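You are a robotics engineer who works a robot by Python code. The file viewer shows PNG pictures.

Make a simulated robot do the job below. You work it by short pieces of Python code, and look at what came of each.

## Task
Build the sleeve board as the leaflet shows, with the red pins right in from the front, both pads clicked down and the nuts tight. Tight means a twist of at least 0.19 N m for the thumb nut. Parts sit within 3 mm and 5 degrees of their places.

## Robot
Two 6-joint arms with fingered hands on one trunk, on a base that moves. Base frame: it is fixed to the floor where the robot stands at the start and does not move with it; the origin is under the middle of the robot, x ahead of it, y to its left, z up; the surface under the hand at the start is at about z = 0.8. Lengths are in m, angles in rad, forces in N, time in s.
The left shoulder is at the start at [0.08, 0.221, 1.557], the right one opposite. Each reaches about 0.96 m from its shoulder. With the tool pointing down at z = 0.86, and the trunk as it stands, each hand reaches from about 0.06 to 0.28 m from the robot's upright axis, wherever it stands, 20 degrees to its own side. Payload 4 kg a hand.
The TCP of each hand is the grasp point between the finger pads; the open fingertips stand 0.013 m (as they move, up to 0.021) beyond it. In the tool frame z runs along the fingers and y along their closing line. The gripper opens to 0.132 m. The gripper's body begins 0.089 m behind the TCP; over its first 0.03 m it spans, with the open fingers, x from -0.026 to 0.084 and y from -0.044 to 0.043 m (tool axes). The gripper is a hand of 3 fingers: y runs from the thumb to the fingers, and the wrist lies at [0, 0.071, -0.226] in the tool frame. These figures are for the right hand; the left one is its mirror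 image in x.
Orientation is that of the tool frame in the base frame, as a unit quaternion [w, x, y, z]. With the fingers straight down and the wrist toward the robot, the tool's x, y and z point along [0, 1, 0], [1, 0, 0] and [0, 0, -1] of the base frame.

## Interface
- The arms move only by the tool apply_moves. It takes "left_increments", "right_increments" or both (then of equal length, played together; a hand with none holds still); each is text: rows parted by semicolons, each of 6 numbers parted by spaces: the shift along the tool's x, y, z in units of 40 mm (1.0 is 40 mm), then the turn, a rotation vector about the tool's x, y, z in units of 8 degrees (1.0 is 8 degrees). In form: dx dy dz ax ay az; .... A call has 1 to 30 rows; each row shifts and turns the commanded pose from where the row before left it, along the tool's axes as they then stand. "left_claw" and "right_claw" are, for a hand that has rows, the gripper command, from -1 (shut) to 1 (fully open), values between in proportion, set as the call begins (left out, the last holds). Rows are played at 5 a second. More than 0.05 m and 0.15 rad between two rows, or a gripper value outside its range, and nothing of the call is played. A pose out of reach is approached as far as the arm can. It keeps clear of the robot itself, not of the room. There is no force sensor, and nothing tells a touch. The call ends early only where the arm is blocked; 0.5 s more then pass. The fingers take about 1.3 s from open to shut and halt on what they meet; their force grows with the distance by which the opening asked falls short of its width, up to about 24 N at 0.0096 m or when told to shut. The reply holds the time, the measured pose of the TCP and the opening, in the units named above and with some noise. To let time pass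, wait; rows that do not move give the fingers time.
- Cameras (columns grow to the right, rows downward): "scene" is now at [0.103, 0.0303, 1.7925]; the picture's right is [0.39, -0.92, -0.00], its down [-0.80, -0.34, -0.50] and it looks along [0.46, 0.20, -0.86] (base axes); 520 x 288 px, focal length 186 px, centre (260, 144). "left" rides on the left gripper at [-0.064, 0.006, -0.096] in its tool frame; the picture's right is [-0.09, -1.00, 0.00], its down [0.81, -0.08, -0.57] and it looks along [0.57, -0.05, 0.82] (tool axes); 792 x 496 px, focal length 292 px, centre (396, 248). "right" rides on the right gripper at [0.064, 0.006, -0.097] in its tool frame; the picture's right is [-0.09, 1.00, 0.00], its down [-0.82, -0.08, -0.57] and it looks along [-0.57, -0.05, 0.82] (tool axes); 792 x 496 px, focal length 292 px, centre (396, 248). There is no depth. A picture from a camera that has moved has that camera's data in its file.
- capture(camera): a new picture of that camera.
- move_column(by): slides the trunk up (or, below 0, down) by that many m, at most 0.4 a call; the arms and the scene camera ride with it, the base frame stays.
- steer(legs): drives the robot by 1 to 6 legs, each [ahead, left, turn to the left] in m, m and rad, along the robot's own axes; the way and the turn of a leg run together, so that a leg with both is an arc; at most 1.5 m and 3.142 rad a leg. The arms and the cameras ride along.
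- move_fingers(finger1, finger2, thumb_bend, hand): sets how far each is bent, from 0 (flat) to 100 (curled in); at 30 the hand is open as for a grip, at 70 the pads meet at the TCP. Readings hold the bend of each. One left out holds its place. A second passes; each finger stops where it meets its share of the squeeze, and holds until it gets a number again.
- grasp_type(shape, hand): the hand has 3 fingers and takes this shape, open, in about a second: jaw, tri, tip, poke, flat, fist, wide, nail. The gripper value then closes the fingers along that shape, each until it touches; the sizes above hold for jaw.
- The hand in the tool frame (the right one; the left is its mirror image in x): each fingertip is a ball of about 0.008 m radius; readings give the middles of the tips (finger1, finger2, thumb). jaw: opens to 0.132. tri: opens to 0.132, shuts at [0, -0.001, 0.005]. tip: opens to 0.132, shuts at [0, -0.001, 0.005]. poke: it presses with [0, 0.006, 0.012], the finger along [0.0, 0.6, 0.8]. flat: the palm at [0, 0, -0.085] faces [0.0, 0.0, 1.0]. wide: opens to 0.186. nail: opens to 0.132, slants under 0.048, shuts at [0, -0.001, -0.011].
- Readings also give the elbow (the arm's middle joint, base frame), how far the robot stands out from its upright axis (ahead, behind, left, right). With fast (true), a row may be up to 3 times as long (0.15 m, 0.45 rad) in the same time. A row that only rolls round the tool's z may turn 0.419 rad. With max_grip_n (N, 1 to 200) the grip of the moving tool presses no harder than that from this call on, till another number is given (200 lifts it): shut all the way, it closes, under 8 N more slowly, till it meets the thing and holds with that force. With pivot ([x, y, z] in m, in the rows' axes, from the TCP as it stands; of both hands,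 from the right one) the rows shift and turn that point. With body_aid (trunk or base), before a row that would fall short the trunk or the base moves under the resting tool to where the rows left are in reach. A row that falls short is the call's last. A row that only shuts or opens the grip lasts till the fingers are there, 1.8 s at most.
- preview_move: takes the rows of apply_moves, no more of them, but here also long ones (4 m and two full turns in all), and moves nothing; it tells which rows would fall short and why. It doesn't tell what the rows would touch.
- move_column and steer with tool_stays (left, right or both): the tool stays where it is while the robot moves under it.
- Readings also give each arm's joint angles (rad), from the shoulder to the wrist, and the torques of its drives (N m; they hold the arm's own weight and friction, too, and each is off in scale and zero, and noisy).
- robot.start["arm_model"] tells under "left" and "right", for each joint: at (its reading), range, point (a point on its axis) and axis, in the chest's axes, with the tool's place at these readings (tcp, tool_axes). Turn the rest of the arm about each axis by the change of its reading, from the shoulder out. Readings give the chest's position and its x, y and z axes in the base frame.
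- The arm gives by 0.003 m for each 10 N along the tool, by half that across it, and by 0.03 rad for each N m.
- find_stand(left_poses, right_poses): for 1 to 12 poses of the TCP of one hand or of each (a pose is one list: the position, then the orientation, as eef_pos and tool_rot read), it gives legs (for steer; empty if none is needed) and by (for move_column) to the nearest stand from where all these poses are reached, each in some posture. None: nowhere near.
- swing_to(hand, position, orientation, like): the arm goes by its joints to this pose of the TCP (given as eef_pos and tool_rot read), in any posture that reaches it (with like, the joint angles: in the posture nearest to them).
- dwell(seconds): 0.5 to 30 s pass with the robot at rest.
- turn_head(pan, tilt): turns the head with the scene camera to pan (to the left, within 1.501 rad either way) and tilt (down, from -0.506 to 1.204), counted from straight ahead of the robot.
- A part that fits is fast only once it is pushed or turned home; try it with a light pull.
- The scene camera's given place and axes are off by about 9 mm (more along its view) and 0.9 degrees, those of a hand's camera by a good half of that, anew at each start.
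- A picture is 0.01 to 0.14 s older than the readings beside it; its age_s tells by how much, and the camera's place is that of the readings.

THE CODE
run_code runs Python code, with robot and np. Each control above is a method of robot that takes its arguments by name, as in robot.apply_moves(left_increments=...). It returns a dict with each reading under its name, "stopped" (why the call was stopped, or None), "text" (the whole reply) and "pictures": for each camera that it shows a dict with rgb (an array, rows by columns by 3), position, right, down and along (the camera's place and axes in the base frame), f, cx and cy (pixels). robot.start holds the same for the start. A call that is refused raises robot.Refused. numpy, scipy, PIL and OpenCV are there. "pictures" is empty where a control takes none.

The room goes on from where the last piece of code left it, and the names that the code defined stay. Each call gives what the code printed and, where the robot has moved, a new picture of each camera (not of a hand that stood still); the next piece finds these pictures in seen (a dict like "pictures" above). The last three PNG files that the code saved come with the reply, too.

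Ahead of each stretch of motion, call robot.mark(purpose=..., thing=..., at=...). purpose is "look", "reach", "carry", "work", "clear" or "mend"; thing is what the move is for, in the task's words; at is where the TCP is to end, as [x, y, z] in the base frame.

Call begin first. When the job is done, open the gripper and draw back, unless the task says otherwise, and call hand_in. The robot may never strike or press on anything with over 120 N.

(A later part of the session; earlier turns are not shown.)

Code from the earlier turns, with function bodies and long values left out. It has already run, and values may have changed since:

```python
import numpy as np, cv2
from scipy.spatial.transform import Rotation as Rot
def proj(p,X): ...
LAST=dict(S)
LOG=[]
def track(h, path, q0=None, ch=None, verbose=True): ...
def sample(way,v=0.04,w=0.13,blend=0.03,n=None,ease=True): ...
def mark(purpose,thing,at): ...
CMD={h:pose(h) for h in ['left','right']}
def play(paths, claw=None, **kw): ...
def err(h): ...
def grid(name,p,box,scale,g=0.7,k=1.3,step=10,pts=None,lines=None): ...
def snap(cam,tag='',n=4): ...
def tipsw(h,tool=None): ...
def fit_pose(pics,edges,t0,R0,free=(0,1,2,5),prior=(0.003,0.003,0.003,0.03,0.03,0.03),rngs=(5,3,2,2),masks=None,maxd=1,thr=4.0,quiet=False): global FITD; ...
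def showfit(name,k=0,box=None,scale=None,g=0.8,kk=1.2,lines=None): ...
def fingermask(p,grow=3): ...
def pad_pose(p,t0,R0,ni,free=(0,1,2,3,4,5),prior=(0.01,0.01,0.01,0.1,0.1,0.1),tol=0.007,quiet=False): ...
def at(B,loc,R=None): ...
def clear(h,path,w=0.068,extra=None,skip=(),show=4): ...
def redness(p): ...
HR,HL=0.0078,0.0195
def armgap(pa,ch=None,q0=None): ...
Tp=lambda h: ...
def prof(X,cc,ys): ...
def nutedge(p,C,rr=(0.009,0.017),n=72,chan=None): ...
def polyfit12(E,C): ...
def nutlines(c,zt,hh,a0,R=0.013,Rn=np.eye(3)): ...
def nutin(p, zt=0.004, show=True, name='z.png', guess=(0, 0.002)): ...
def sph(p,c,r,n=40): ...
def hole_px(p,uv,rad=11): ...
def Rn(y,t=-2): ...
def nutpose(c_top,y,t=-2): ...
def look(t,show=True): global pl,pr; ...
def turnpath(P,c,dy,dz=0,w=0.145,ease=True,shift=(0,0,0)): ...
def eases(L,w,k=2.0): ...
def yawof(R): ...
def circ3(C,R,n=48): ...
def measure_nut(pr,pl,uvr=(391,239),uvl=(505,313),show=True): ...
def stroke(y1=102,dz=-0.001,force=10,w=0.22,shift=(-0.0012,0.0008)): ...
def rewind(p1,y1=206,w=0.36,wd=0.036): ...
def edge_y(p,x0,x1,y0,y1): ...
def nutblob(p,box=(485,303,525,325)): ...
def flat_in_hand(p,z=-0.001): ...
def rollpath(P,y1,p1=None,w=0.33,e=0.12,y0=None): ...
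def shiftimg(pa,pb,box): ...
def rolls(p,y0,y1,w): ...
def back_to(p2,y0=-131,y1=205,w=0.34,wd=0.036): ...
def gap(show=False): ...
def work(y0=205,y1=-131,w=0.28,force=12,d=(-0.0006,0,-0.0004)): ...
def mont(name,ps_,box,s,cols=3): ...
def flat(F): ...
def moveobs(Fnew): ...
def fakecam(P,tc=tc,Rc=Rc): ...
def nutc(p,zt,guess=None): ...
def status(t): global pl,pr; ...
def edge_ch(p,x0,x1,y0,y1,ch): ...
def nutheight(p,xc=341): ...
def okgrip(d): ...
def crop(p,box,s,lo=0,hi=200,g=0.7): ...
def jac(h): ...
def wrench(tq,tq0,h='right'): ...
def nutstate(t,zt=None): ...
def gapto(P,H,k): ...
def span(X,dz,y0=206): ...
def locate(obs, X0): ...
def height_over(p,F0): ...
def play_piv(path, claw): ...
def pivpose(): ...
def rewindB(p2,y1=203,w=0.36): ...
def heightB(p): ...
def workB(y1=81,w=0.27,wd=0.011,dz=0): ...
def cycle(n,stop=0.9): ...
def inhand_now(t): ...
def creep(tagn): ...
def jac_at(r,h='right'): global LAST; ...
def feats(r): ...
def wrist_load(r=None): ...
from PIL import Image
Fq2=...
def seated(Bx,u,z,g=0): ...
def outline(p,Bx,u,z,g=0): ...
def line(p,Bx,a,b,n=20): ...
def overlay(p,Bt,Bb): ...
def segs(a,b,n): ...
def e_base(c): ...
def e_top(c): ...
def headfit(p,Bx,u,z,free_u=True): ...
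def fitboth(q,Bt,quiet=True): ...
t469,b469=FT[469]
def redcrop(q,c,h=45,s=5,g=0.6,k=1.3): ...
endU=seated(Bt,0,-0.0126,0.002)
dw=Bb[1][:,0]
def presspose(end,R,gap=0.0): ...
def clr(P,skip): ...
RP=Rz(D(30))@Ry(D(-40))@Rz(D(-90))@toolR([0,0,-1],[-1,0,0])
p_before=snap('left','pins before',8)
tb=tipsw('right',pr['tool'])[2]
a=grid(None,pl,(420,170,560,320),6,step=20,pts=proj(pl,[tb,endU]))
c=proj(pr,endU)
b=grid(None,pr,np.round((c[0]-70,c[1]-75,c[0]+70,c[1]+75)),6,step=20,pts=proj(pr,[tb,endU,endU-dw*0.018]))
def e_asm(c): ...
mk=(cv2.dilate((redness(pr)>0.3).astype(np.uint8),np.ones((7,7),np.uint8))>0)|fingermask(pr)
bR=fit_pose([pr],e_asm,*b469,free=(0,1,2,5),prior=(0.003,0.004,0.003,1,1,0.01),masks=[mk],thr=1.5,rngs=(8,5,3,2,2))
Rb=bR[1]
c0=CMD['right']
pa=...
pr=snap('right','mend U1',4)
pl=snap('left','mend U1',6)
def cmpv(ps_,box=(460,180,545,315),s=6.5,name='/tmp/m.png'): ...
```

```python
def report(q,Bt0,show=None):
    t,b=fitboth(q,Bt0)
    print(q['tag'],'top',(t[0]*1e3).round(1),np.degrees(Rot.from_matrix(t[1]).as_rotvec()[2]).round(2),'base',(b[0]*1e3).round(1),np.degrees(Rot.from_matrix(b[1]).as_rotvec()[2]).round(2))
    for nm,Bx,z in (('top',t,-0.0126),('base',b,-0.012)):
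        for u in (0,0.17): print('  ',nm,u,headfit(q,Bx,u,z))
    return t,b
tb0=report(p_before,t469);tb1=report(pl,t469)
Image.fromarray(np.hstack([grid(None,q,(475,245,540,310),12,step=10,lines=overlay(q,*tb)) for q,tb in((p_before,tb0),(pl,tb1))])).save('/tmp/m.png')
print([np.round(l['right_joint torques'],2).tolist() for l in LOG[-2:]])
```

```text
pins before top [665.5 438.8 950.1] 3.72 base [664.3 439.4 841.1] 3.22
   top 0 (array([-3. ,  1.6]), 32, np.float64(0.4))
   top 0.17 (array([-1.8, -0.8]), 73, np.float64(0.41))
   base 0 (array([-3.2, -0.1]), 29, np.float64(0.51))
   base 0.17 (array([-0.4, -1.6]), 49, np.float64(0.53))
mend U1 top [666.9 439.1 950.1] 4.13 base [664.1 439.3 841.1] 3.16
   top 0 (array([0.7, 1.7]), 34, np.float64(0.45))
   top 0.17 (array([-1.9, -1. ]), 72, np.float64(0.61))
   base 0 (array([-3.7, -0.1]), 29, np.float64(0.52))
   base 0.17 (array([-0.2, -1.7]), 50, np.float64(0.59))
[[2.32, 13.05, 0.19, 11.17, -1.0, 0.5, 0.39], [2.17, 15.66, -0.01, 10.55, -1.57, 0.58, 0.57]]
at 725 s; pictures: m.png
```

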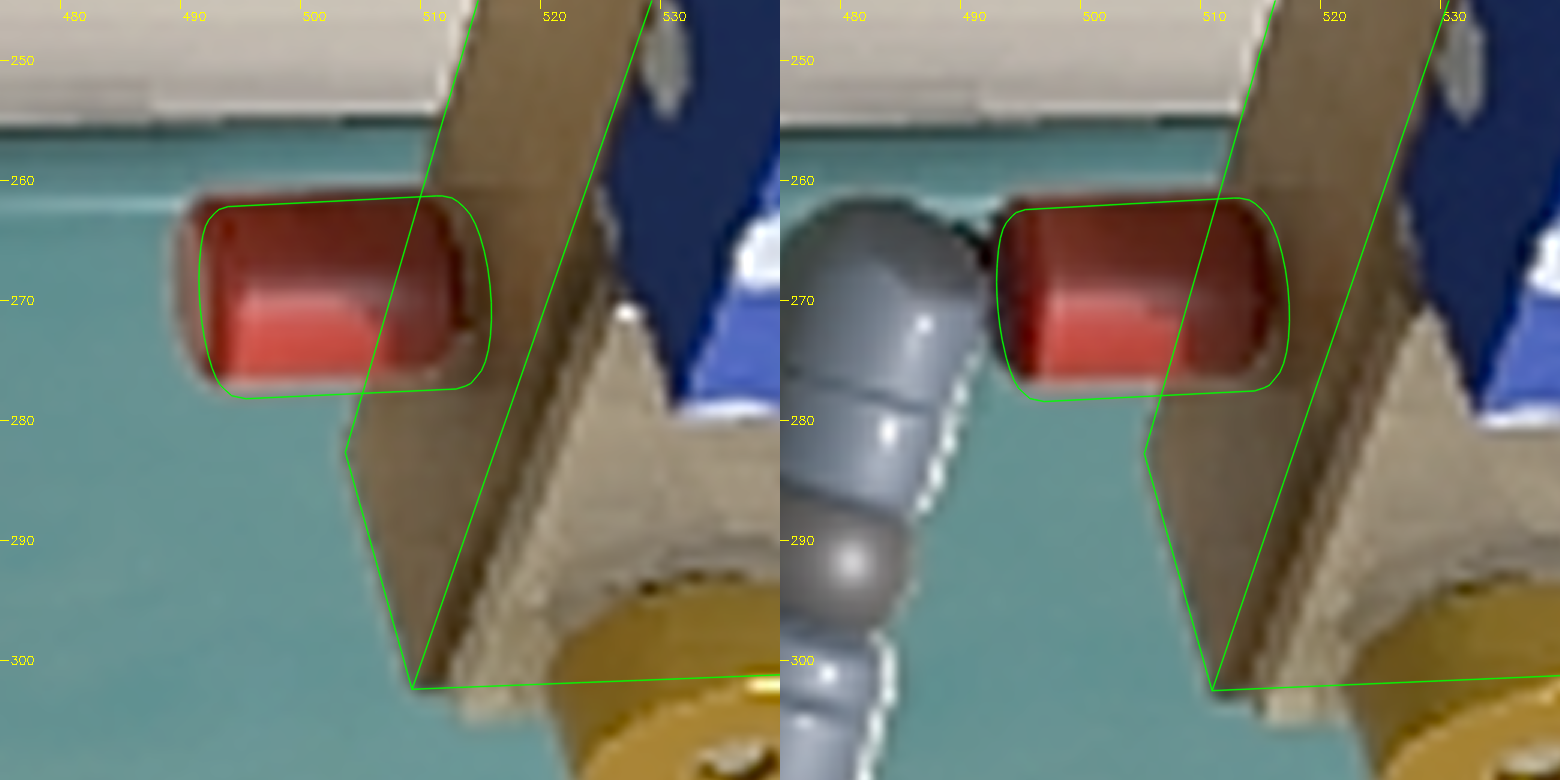

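```python
c1=CMD['right']
W=lambda x:(c1[0]+Rb@np.array(x),c1[1])
pa=sample([c1,W([-0.018,0,-0.004]),W([-0.02,-0.0015,-0.09]),W([-0.014,-0.0015,-0.108])],0.025,0.12,0.008)
track('right',pa);clear('right',pa,w=0.046)
mark('mend','red pins',W([-0.002,-0.0015,-0.108])[0])
r=play({'right':pa});err('right')
pr=snap('right','mend L0',4);pl=snap('left','mend L0',6)
cmpv([p_before,pl],box=(450,175,535,310),s=8)
print('thumb',(bR[1].T@(tipsw('right',pr['tool'])[2]-bR[0])-[-0.045-HL,0,-0.012])*1e3,LAST['right_bend'],tipsw('right',pr['tool']))
tb2=report(pl,t469)
```

```text
right n 7 unreach 0 min margin 0.52 max jump 0.09 end [-1.06  0.15  0.    1.11 -0.99 -1.31 -0.46]
clear [('h2', 8, 0.0, 10), ('table', 8, 6.0, 0), ('h0', 15, 6.0, 10), ('f1', 26, 6.0, 10)]
right at [0.5596 0.4555 0.833 ] meas-cmd mm [-0.6 -1.4  4. ] deg [-0.36  0.08  0.14] w 0.0445 q [-1.072, 0.14, 0.0, 1.145, -0.981, -1.328, -0.478]
thumb [-23.9278   0.6832   1.3255] [57.0, 57.0, 57.0] [[0.5395 0.478  0.8227]
 [0.556  0.4875 0.8373]
 [0.5778 0.43   0.8302]]
mend L0 top [666.6 438.2 950.1] 4.01 base [664.6 438.8 841.1] 3.33
   top 0 (array([0.6, 1.4]), 32, np.float64(0.45))
   top 0.17 (array([-1.4, -0.7]), 72, np.float64(0.49))
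   base 0 (array([-3.8, -0.5]), 29, np.float64(0.88))
   base 0.17 (array([-2.1, -1.3]), 48, np.float64(0.35))
at 727 s; pictures: scene, right, m.png
```

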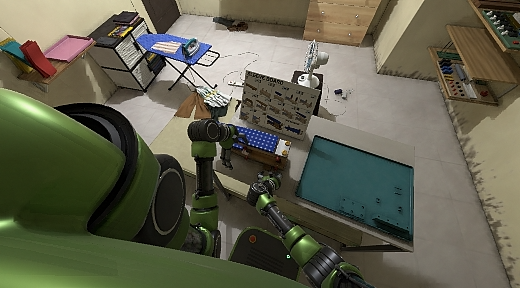

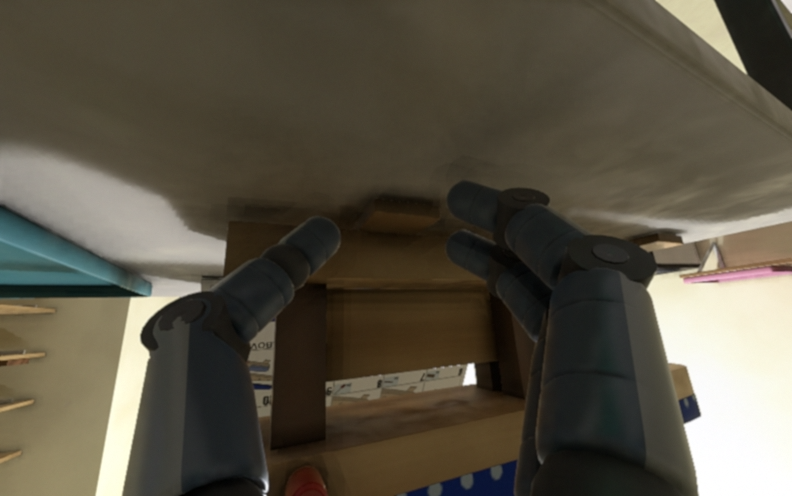

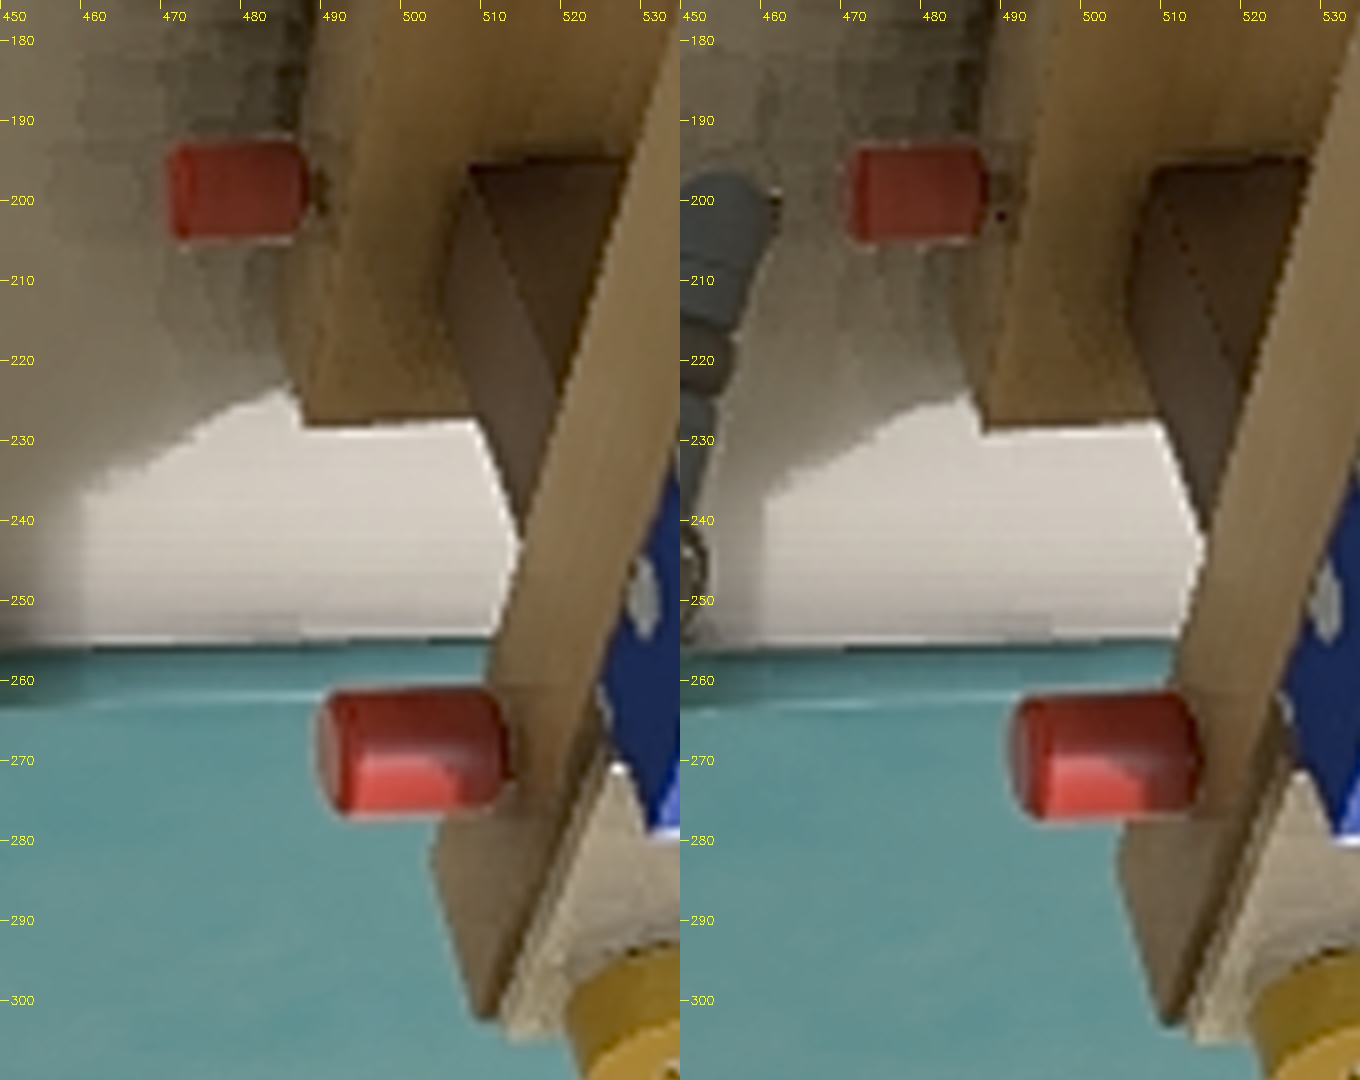

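```python
c2=CMD['right'];pL0=pl
pa=[(c2[0]+Rb@np.array([x,-0.0003,0.0004]),c2[1]) for x in (0.003,0.007,0.0095,0.0115,0.013,0.0143,0.0155)]
r=play({'right':pa});err('right')
pr=snap('right','mend L1',4);pl=snap('left','mend L1',6)
cmpv([pL0,pl],box=(455,180,520,240),s=12)
print('thumb',(bR[1].T@(tipsw('right',pr['tool'])[2]-bR[0])-[-0.045-HL,0,-0.012])*1e3,LAST['right_bend'])
tb3=report(pl,t469)
print([np.round(l['right_joint torques'],2).tolist() for l in LOG[-2:]])
```

```text
right at [0.573  0.4547 0.8324] meas-cmd mm [-2.7 -3.   3. ] deg [-0.32  0.39 -0.11] w 0.0438 q [-1.04, 0.164, 0.0, 1.11, -0.986, -1.3, -0.487]
thumb [-11.1996   0.2165   1.0738] [57.0, 57.0, 57.0]
mend L1 top [667.8 438.5 950.1] 4.11 base [665.9 439.1 841.1] 3.42
   top 0 (array([0.1, 1.5]), 34, np.float64(0.4))
   top 0.17 (array([-1.4, -0.4]), 72, np.float64(0.6))
   base 0 (array([-1.5, -0.3]), 29, np.float64(0.47))
   base 0.17 (array([-0.7, -1.2]), 50, np.float64(0.56))
[[2.14, 15.29, 0.07, 9.71, -1.08, 0.32, 0.39], [3.4, 18.19, -0.27, 10.34, -2.01, 0.42, 0.74]]
at 729 s; pictures: scene, right, m.png
```

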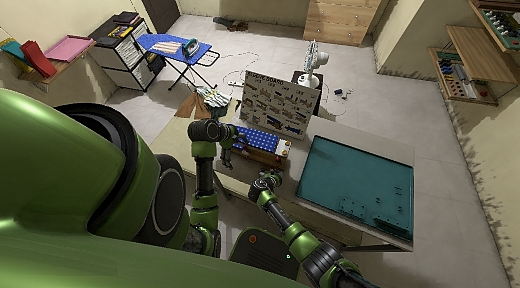

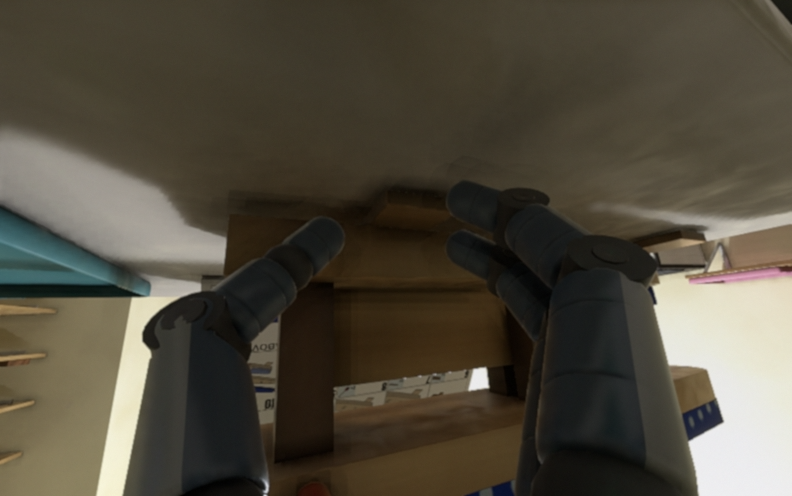

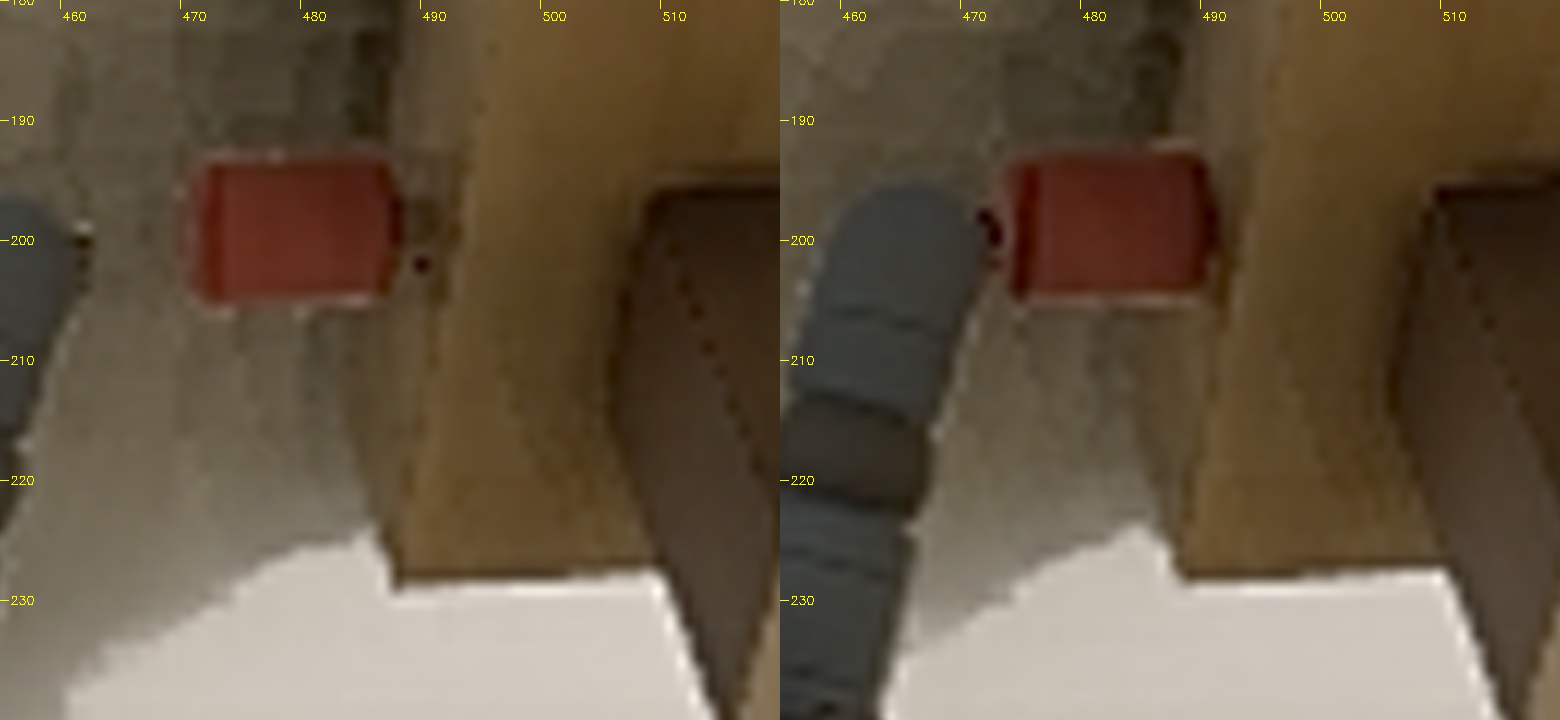

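```python
c3=CMD['right'];pL1=pl
endP=(np.array([0.495,0.375,0.965]),c3[1])
pa=sample([c3,(c3[0]+Rb@[-0.04,0,0.012],c3[1]),endP],0.035,0.12,0.015)
track('right',pa);clear('right',pa[:3],w=0.046);clear('right',pa[2:],w=0.132);armgap({'right':pa,'left':[CMD['left']]*len(pa)})
print(np.round([x[0] for x in pa],3))
mark('clear','red pins',endP[0])
r=play({'right':pa[:3]});r=play({'right':pa[3:]},{'right':1.0});err('right')
pr=snap('right','end2',4);pl=snap('left','end2',8);ps=snap('scene','end2',4)
tb4=report(pl,t469)
Image.fromarray(np.hstack([grid(None,q,(460,180,560,325),7,step=10) for q in (p_before,pl)])).save('/tmp/m.png')
Image.fromarray(grid(None,pl,(470,0,620,130),8,step=20,lines=overlay(pl,*tb4))).save('/tmp/m2.png')
```

```text
right n 8 unreach 0 min margin 0.40 max jump 0.16 end [-1.12 -0.2   0.    1.9  -0.95 -1.61 -0.79]
clear [('h0', 11, 0.0, 10), ('table', 12, 0.0, 0), ('f1', 27, 0.0, 10), ('base', 30, 0.0, 10)]
clear [('table', 45, 0.0, 0), ('base', 52, 0.0, 10), ('h0', 53, 0.0, 10), ('top', 73, 1.0, 10)]
arm gap mm [86 98 96 87 83 82 85 88]
[[0.564 0.457 0.833]
 [0.542 0.454 0.841]
 [0.529 0.441 0.863]
 [0.521 0.425 0.887]
 [0.513 0.41  0.912]
 [0.505 0.394 0.936]
 [0.498 0.381 0.955]
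 [0.495 0.375 0.965]]
right at [0.4964 0.3724 0.9689] meas-cmd mm [ 1.4 -2.6  3.9] deg [-0.22  0.14  0.03] w 0.1312 q [-1.126, -0.206, 0.0, 1.922, -0.944, -1.621, -0.801]
end2 top [667.8 436.9 950.1] 4.12 base [665.6 438.  841.1] 3.39
   top 0 (array([0.1, 1.8]), 33, np.float64(0.39))
   top 0.17 (array([-1.8,  0.5]), 72, np.float64(0.48))
   base 0 (array([ 0.8, -0.8]), 29, np.float64(0.68))
   base 0.17 (array([-2.1, -0.6]), 48, np.float64(0.4))
at 732 s; pictures: scene, right, m.png, m2.png
```

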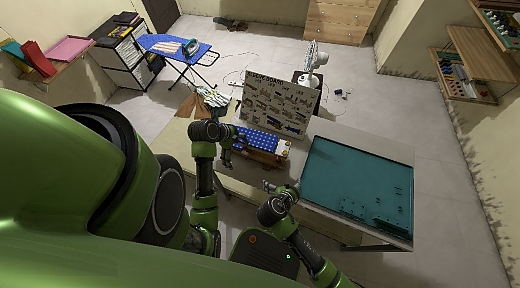

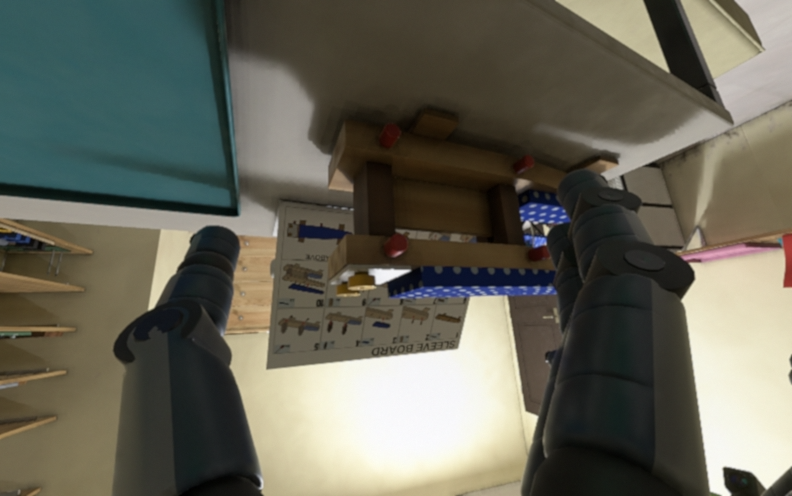

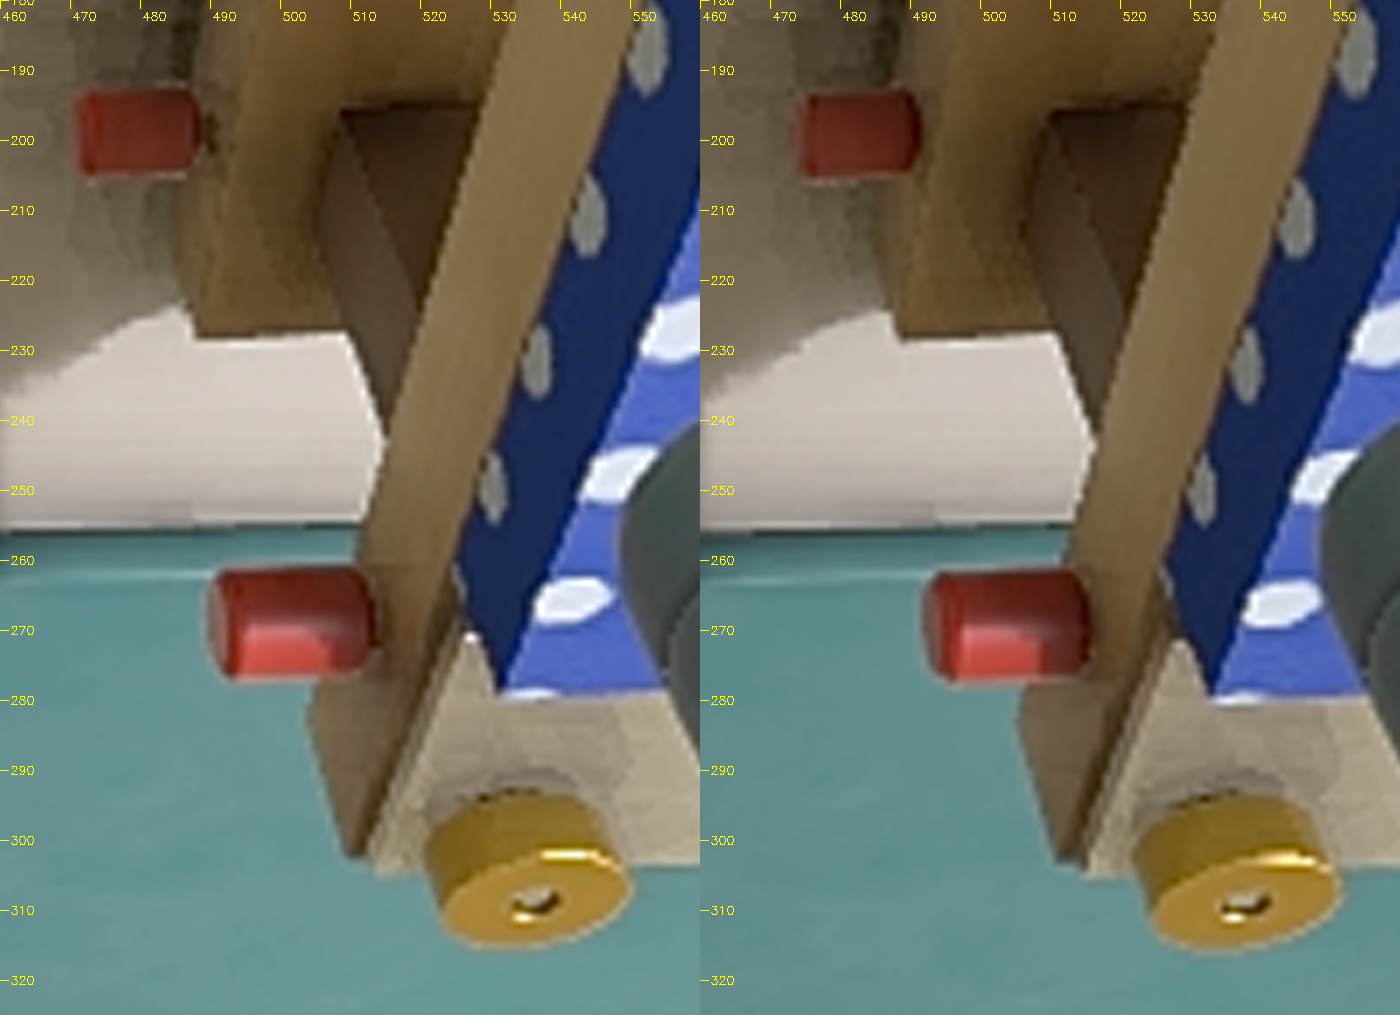

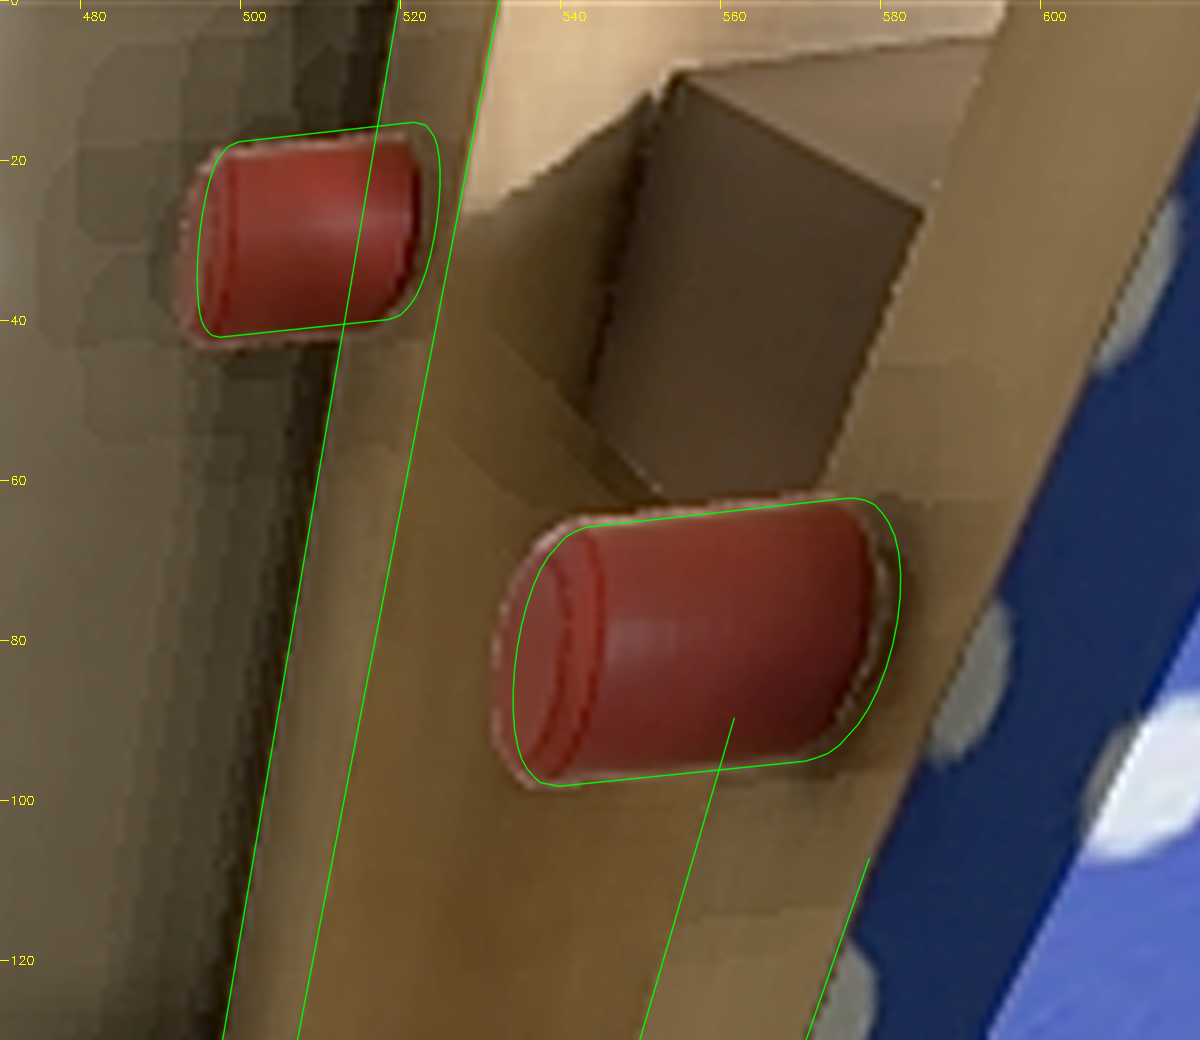

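```python
t4,b4=tb4
T=[]
for Bx,z in ((t4,-0.0126),(b4,-0.012)):
    for u in (0,0.17):
        c3_=at(Bx,[-0.055,u,z])[0];c=proj(pl,c3_);s=pl['f']/((c3_-pl['position'])@pl['along'])*0.001
        h=20*s;box=(c[0]-h,c[1]-0.7*h,c[0]+h,c[1]+0.7*h)
        im=grid(None,pl,box,700/(2*h),step=0,lines=[outline(pl,Bx,u,z,0.001)])
        T.append(cv2.resize(im,(700,490)))
Image.fromarray(np.vstack([np.hstack(T[:2]),np.hstack(T[2:])])).save('/tmp/m.png')
grid('/tmp/m2.png',pr,(310,90,640,320),4.5,step=0,g=0.6)
F5=pad_pose(pl,*Fq2,8)
print(LAST['left_grip_width'],LAST['right_grip_width'])
clear('left',[CMD['left']]*2,w=0.118);clear('right',[CMD['right']]*2,w=0.132)
```

```text
pad n 28 med 0.14 t [0.6519 0.6511 0.9713] rot deg [-0.02  0.01  4.32]
0.1175 0.1312
clear [('bpad', 69, 0.0, 10), ('top', 87, 0.0, 10), ('h3', 89, 0.0, 10), ('ten1', 101, 0.0, 10)]
clear [('top', 112, 0.0, 10), ('h2', 122, 0.0, 10), ('tray', 131, 0.0, 10), ('studs', 131, 0.0, 10)]
at 732 s; pictures: m.png, m2.png
```

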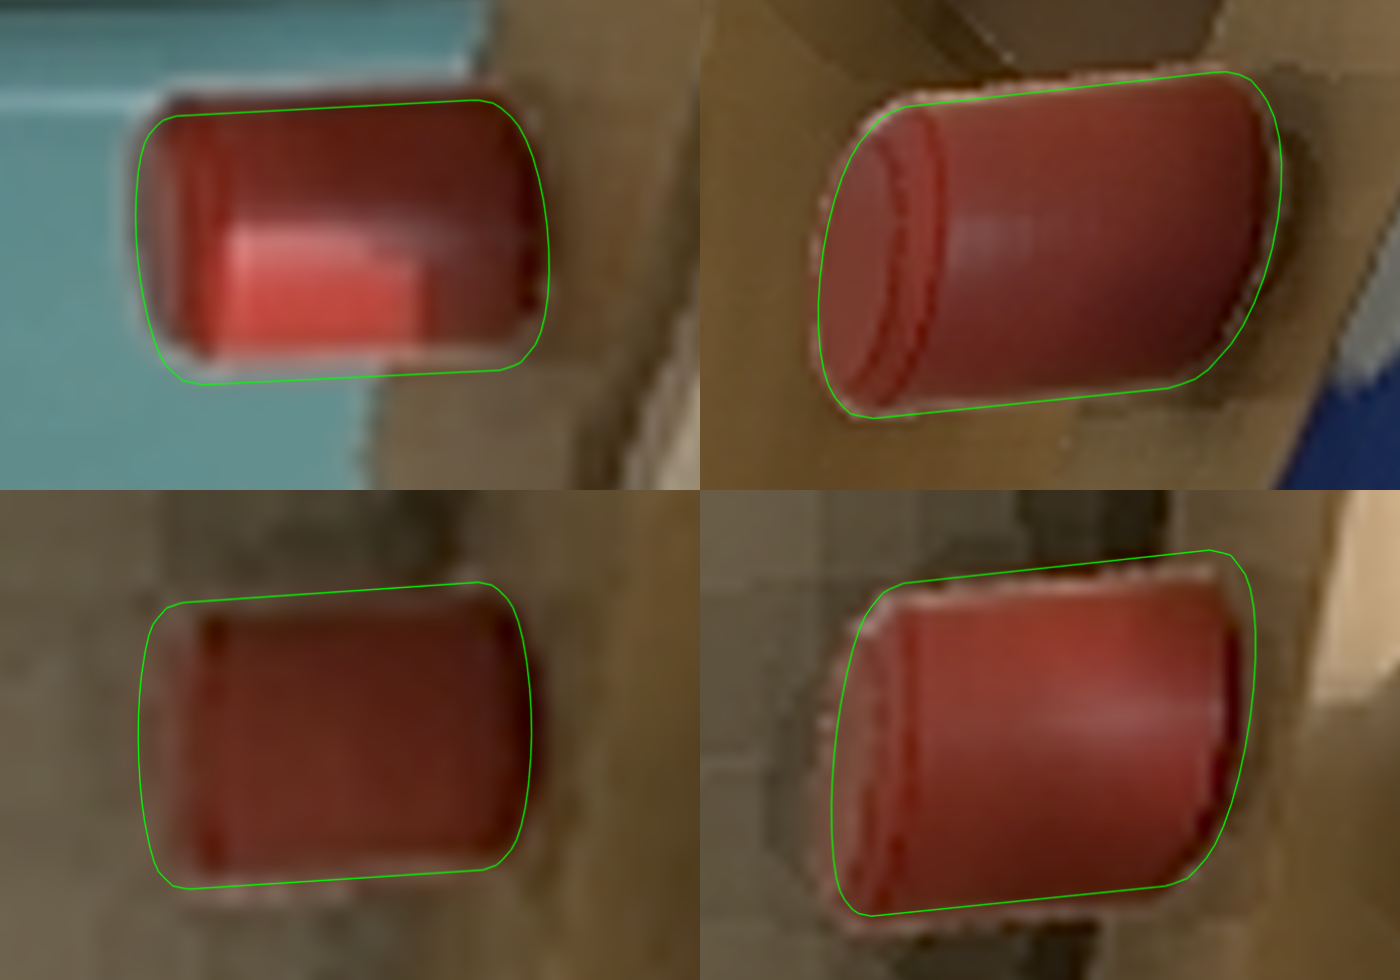

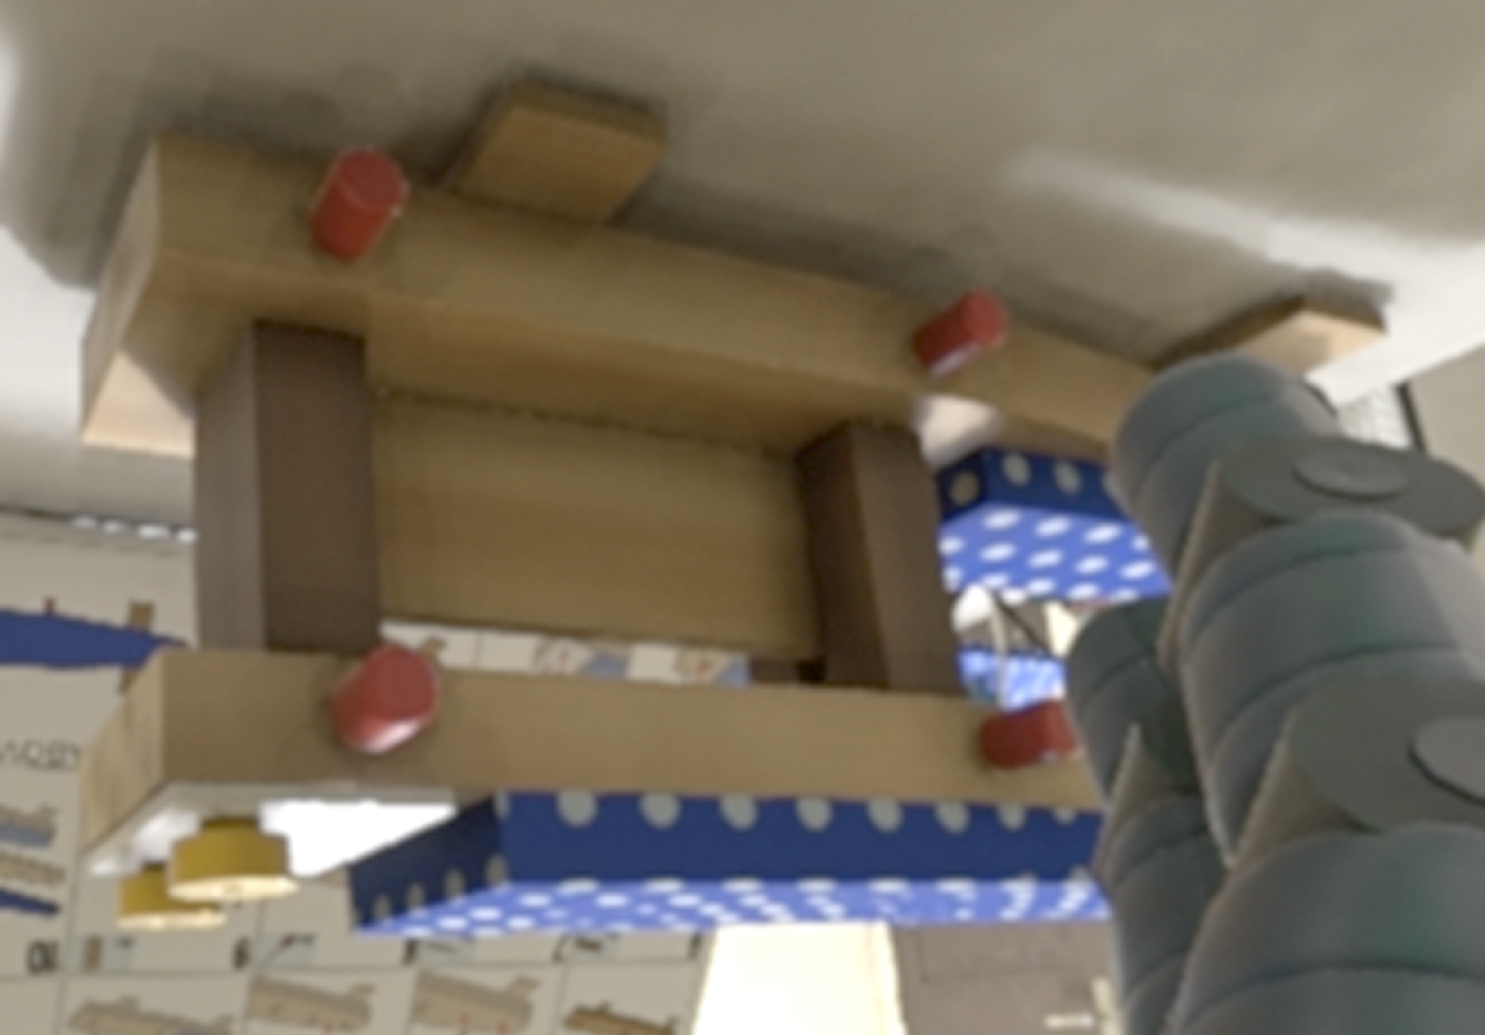

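Request:
hand_in()

```text
Handed in.
```

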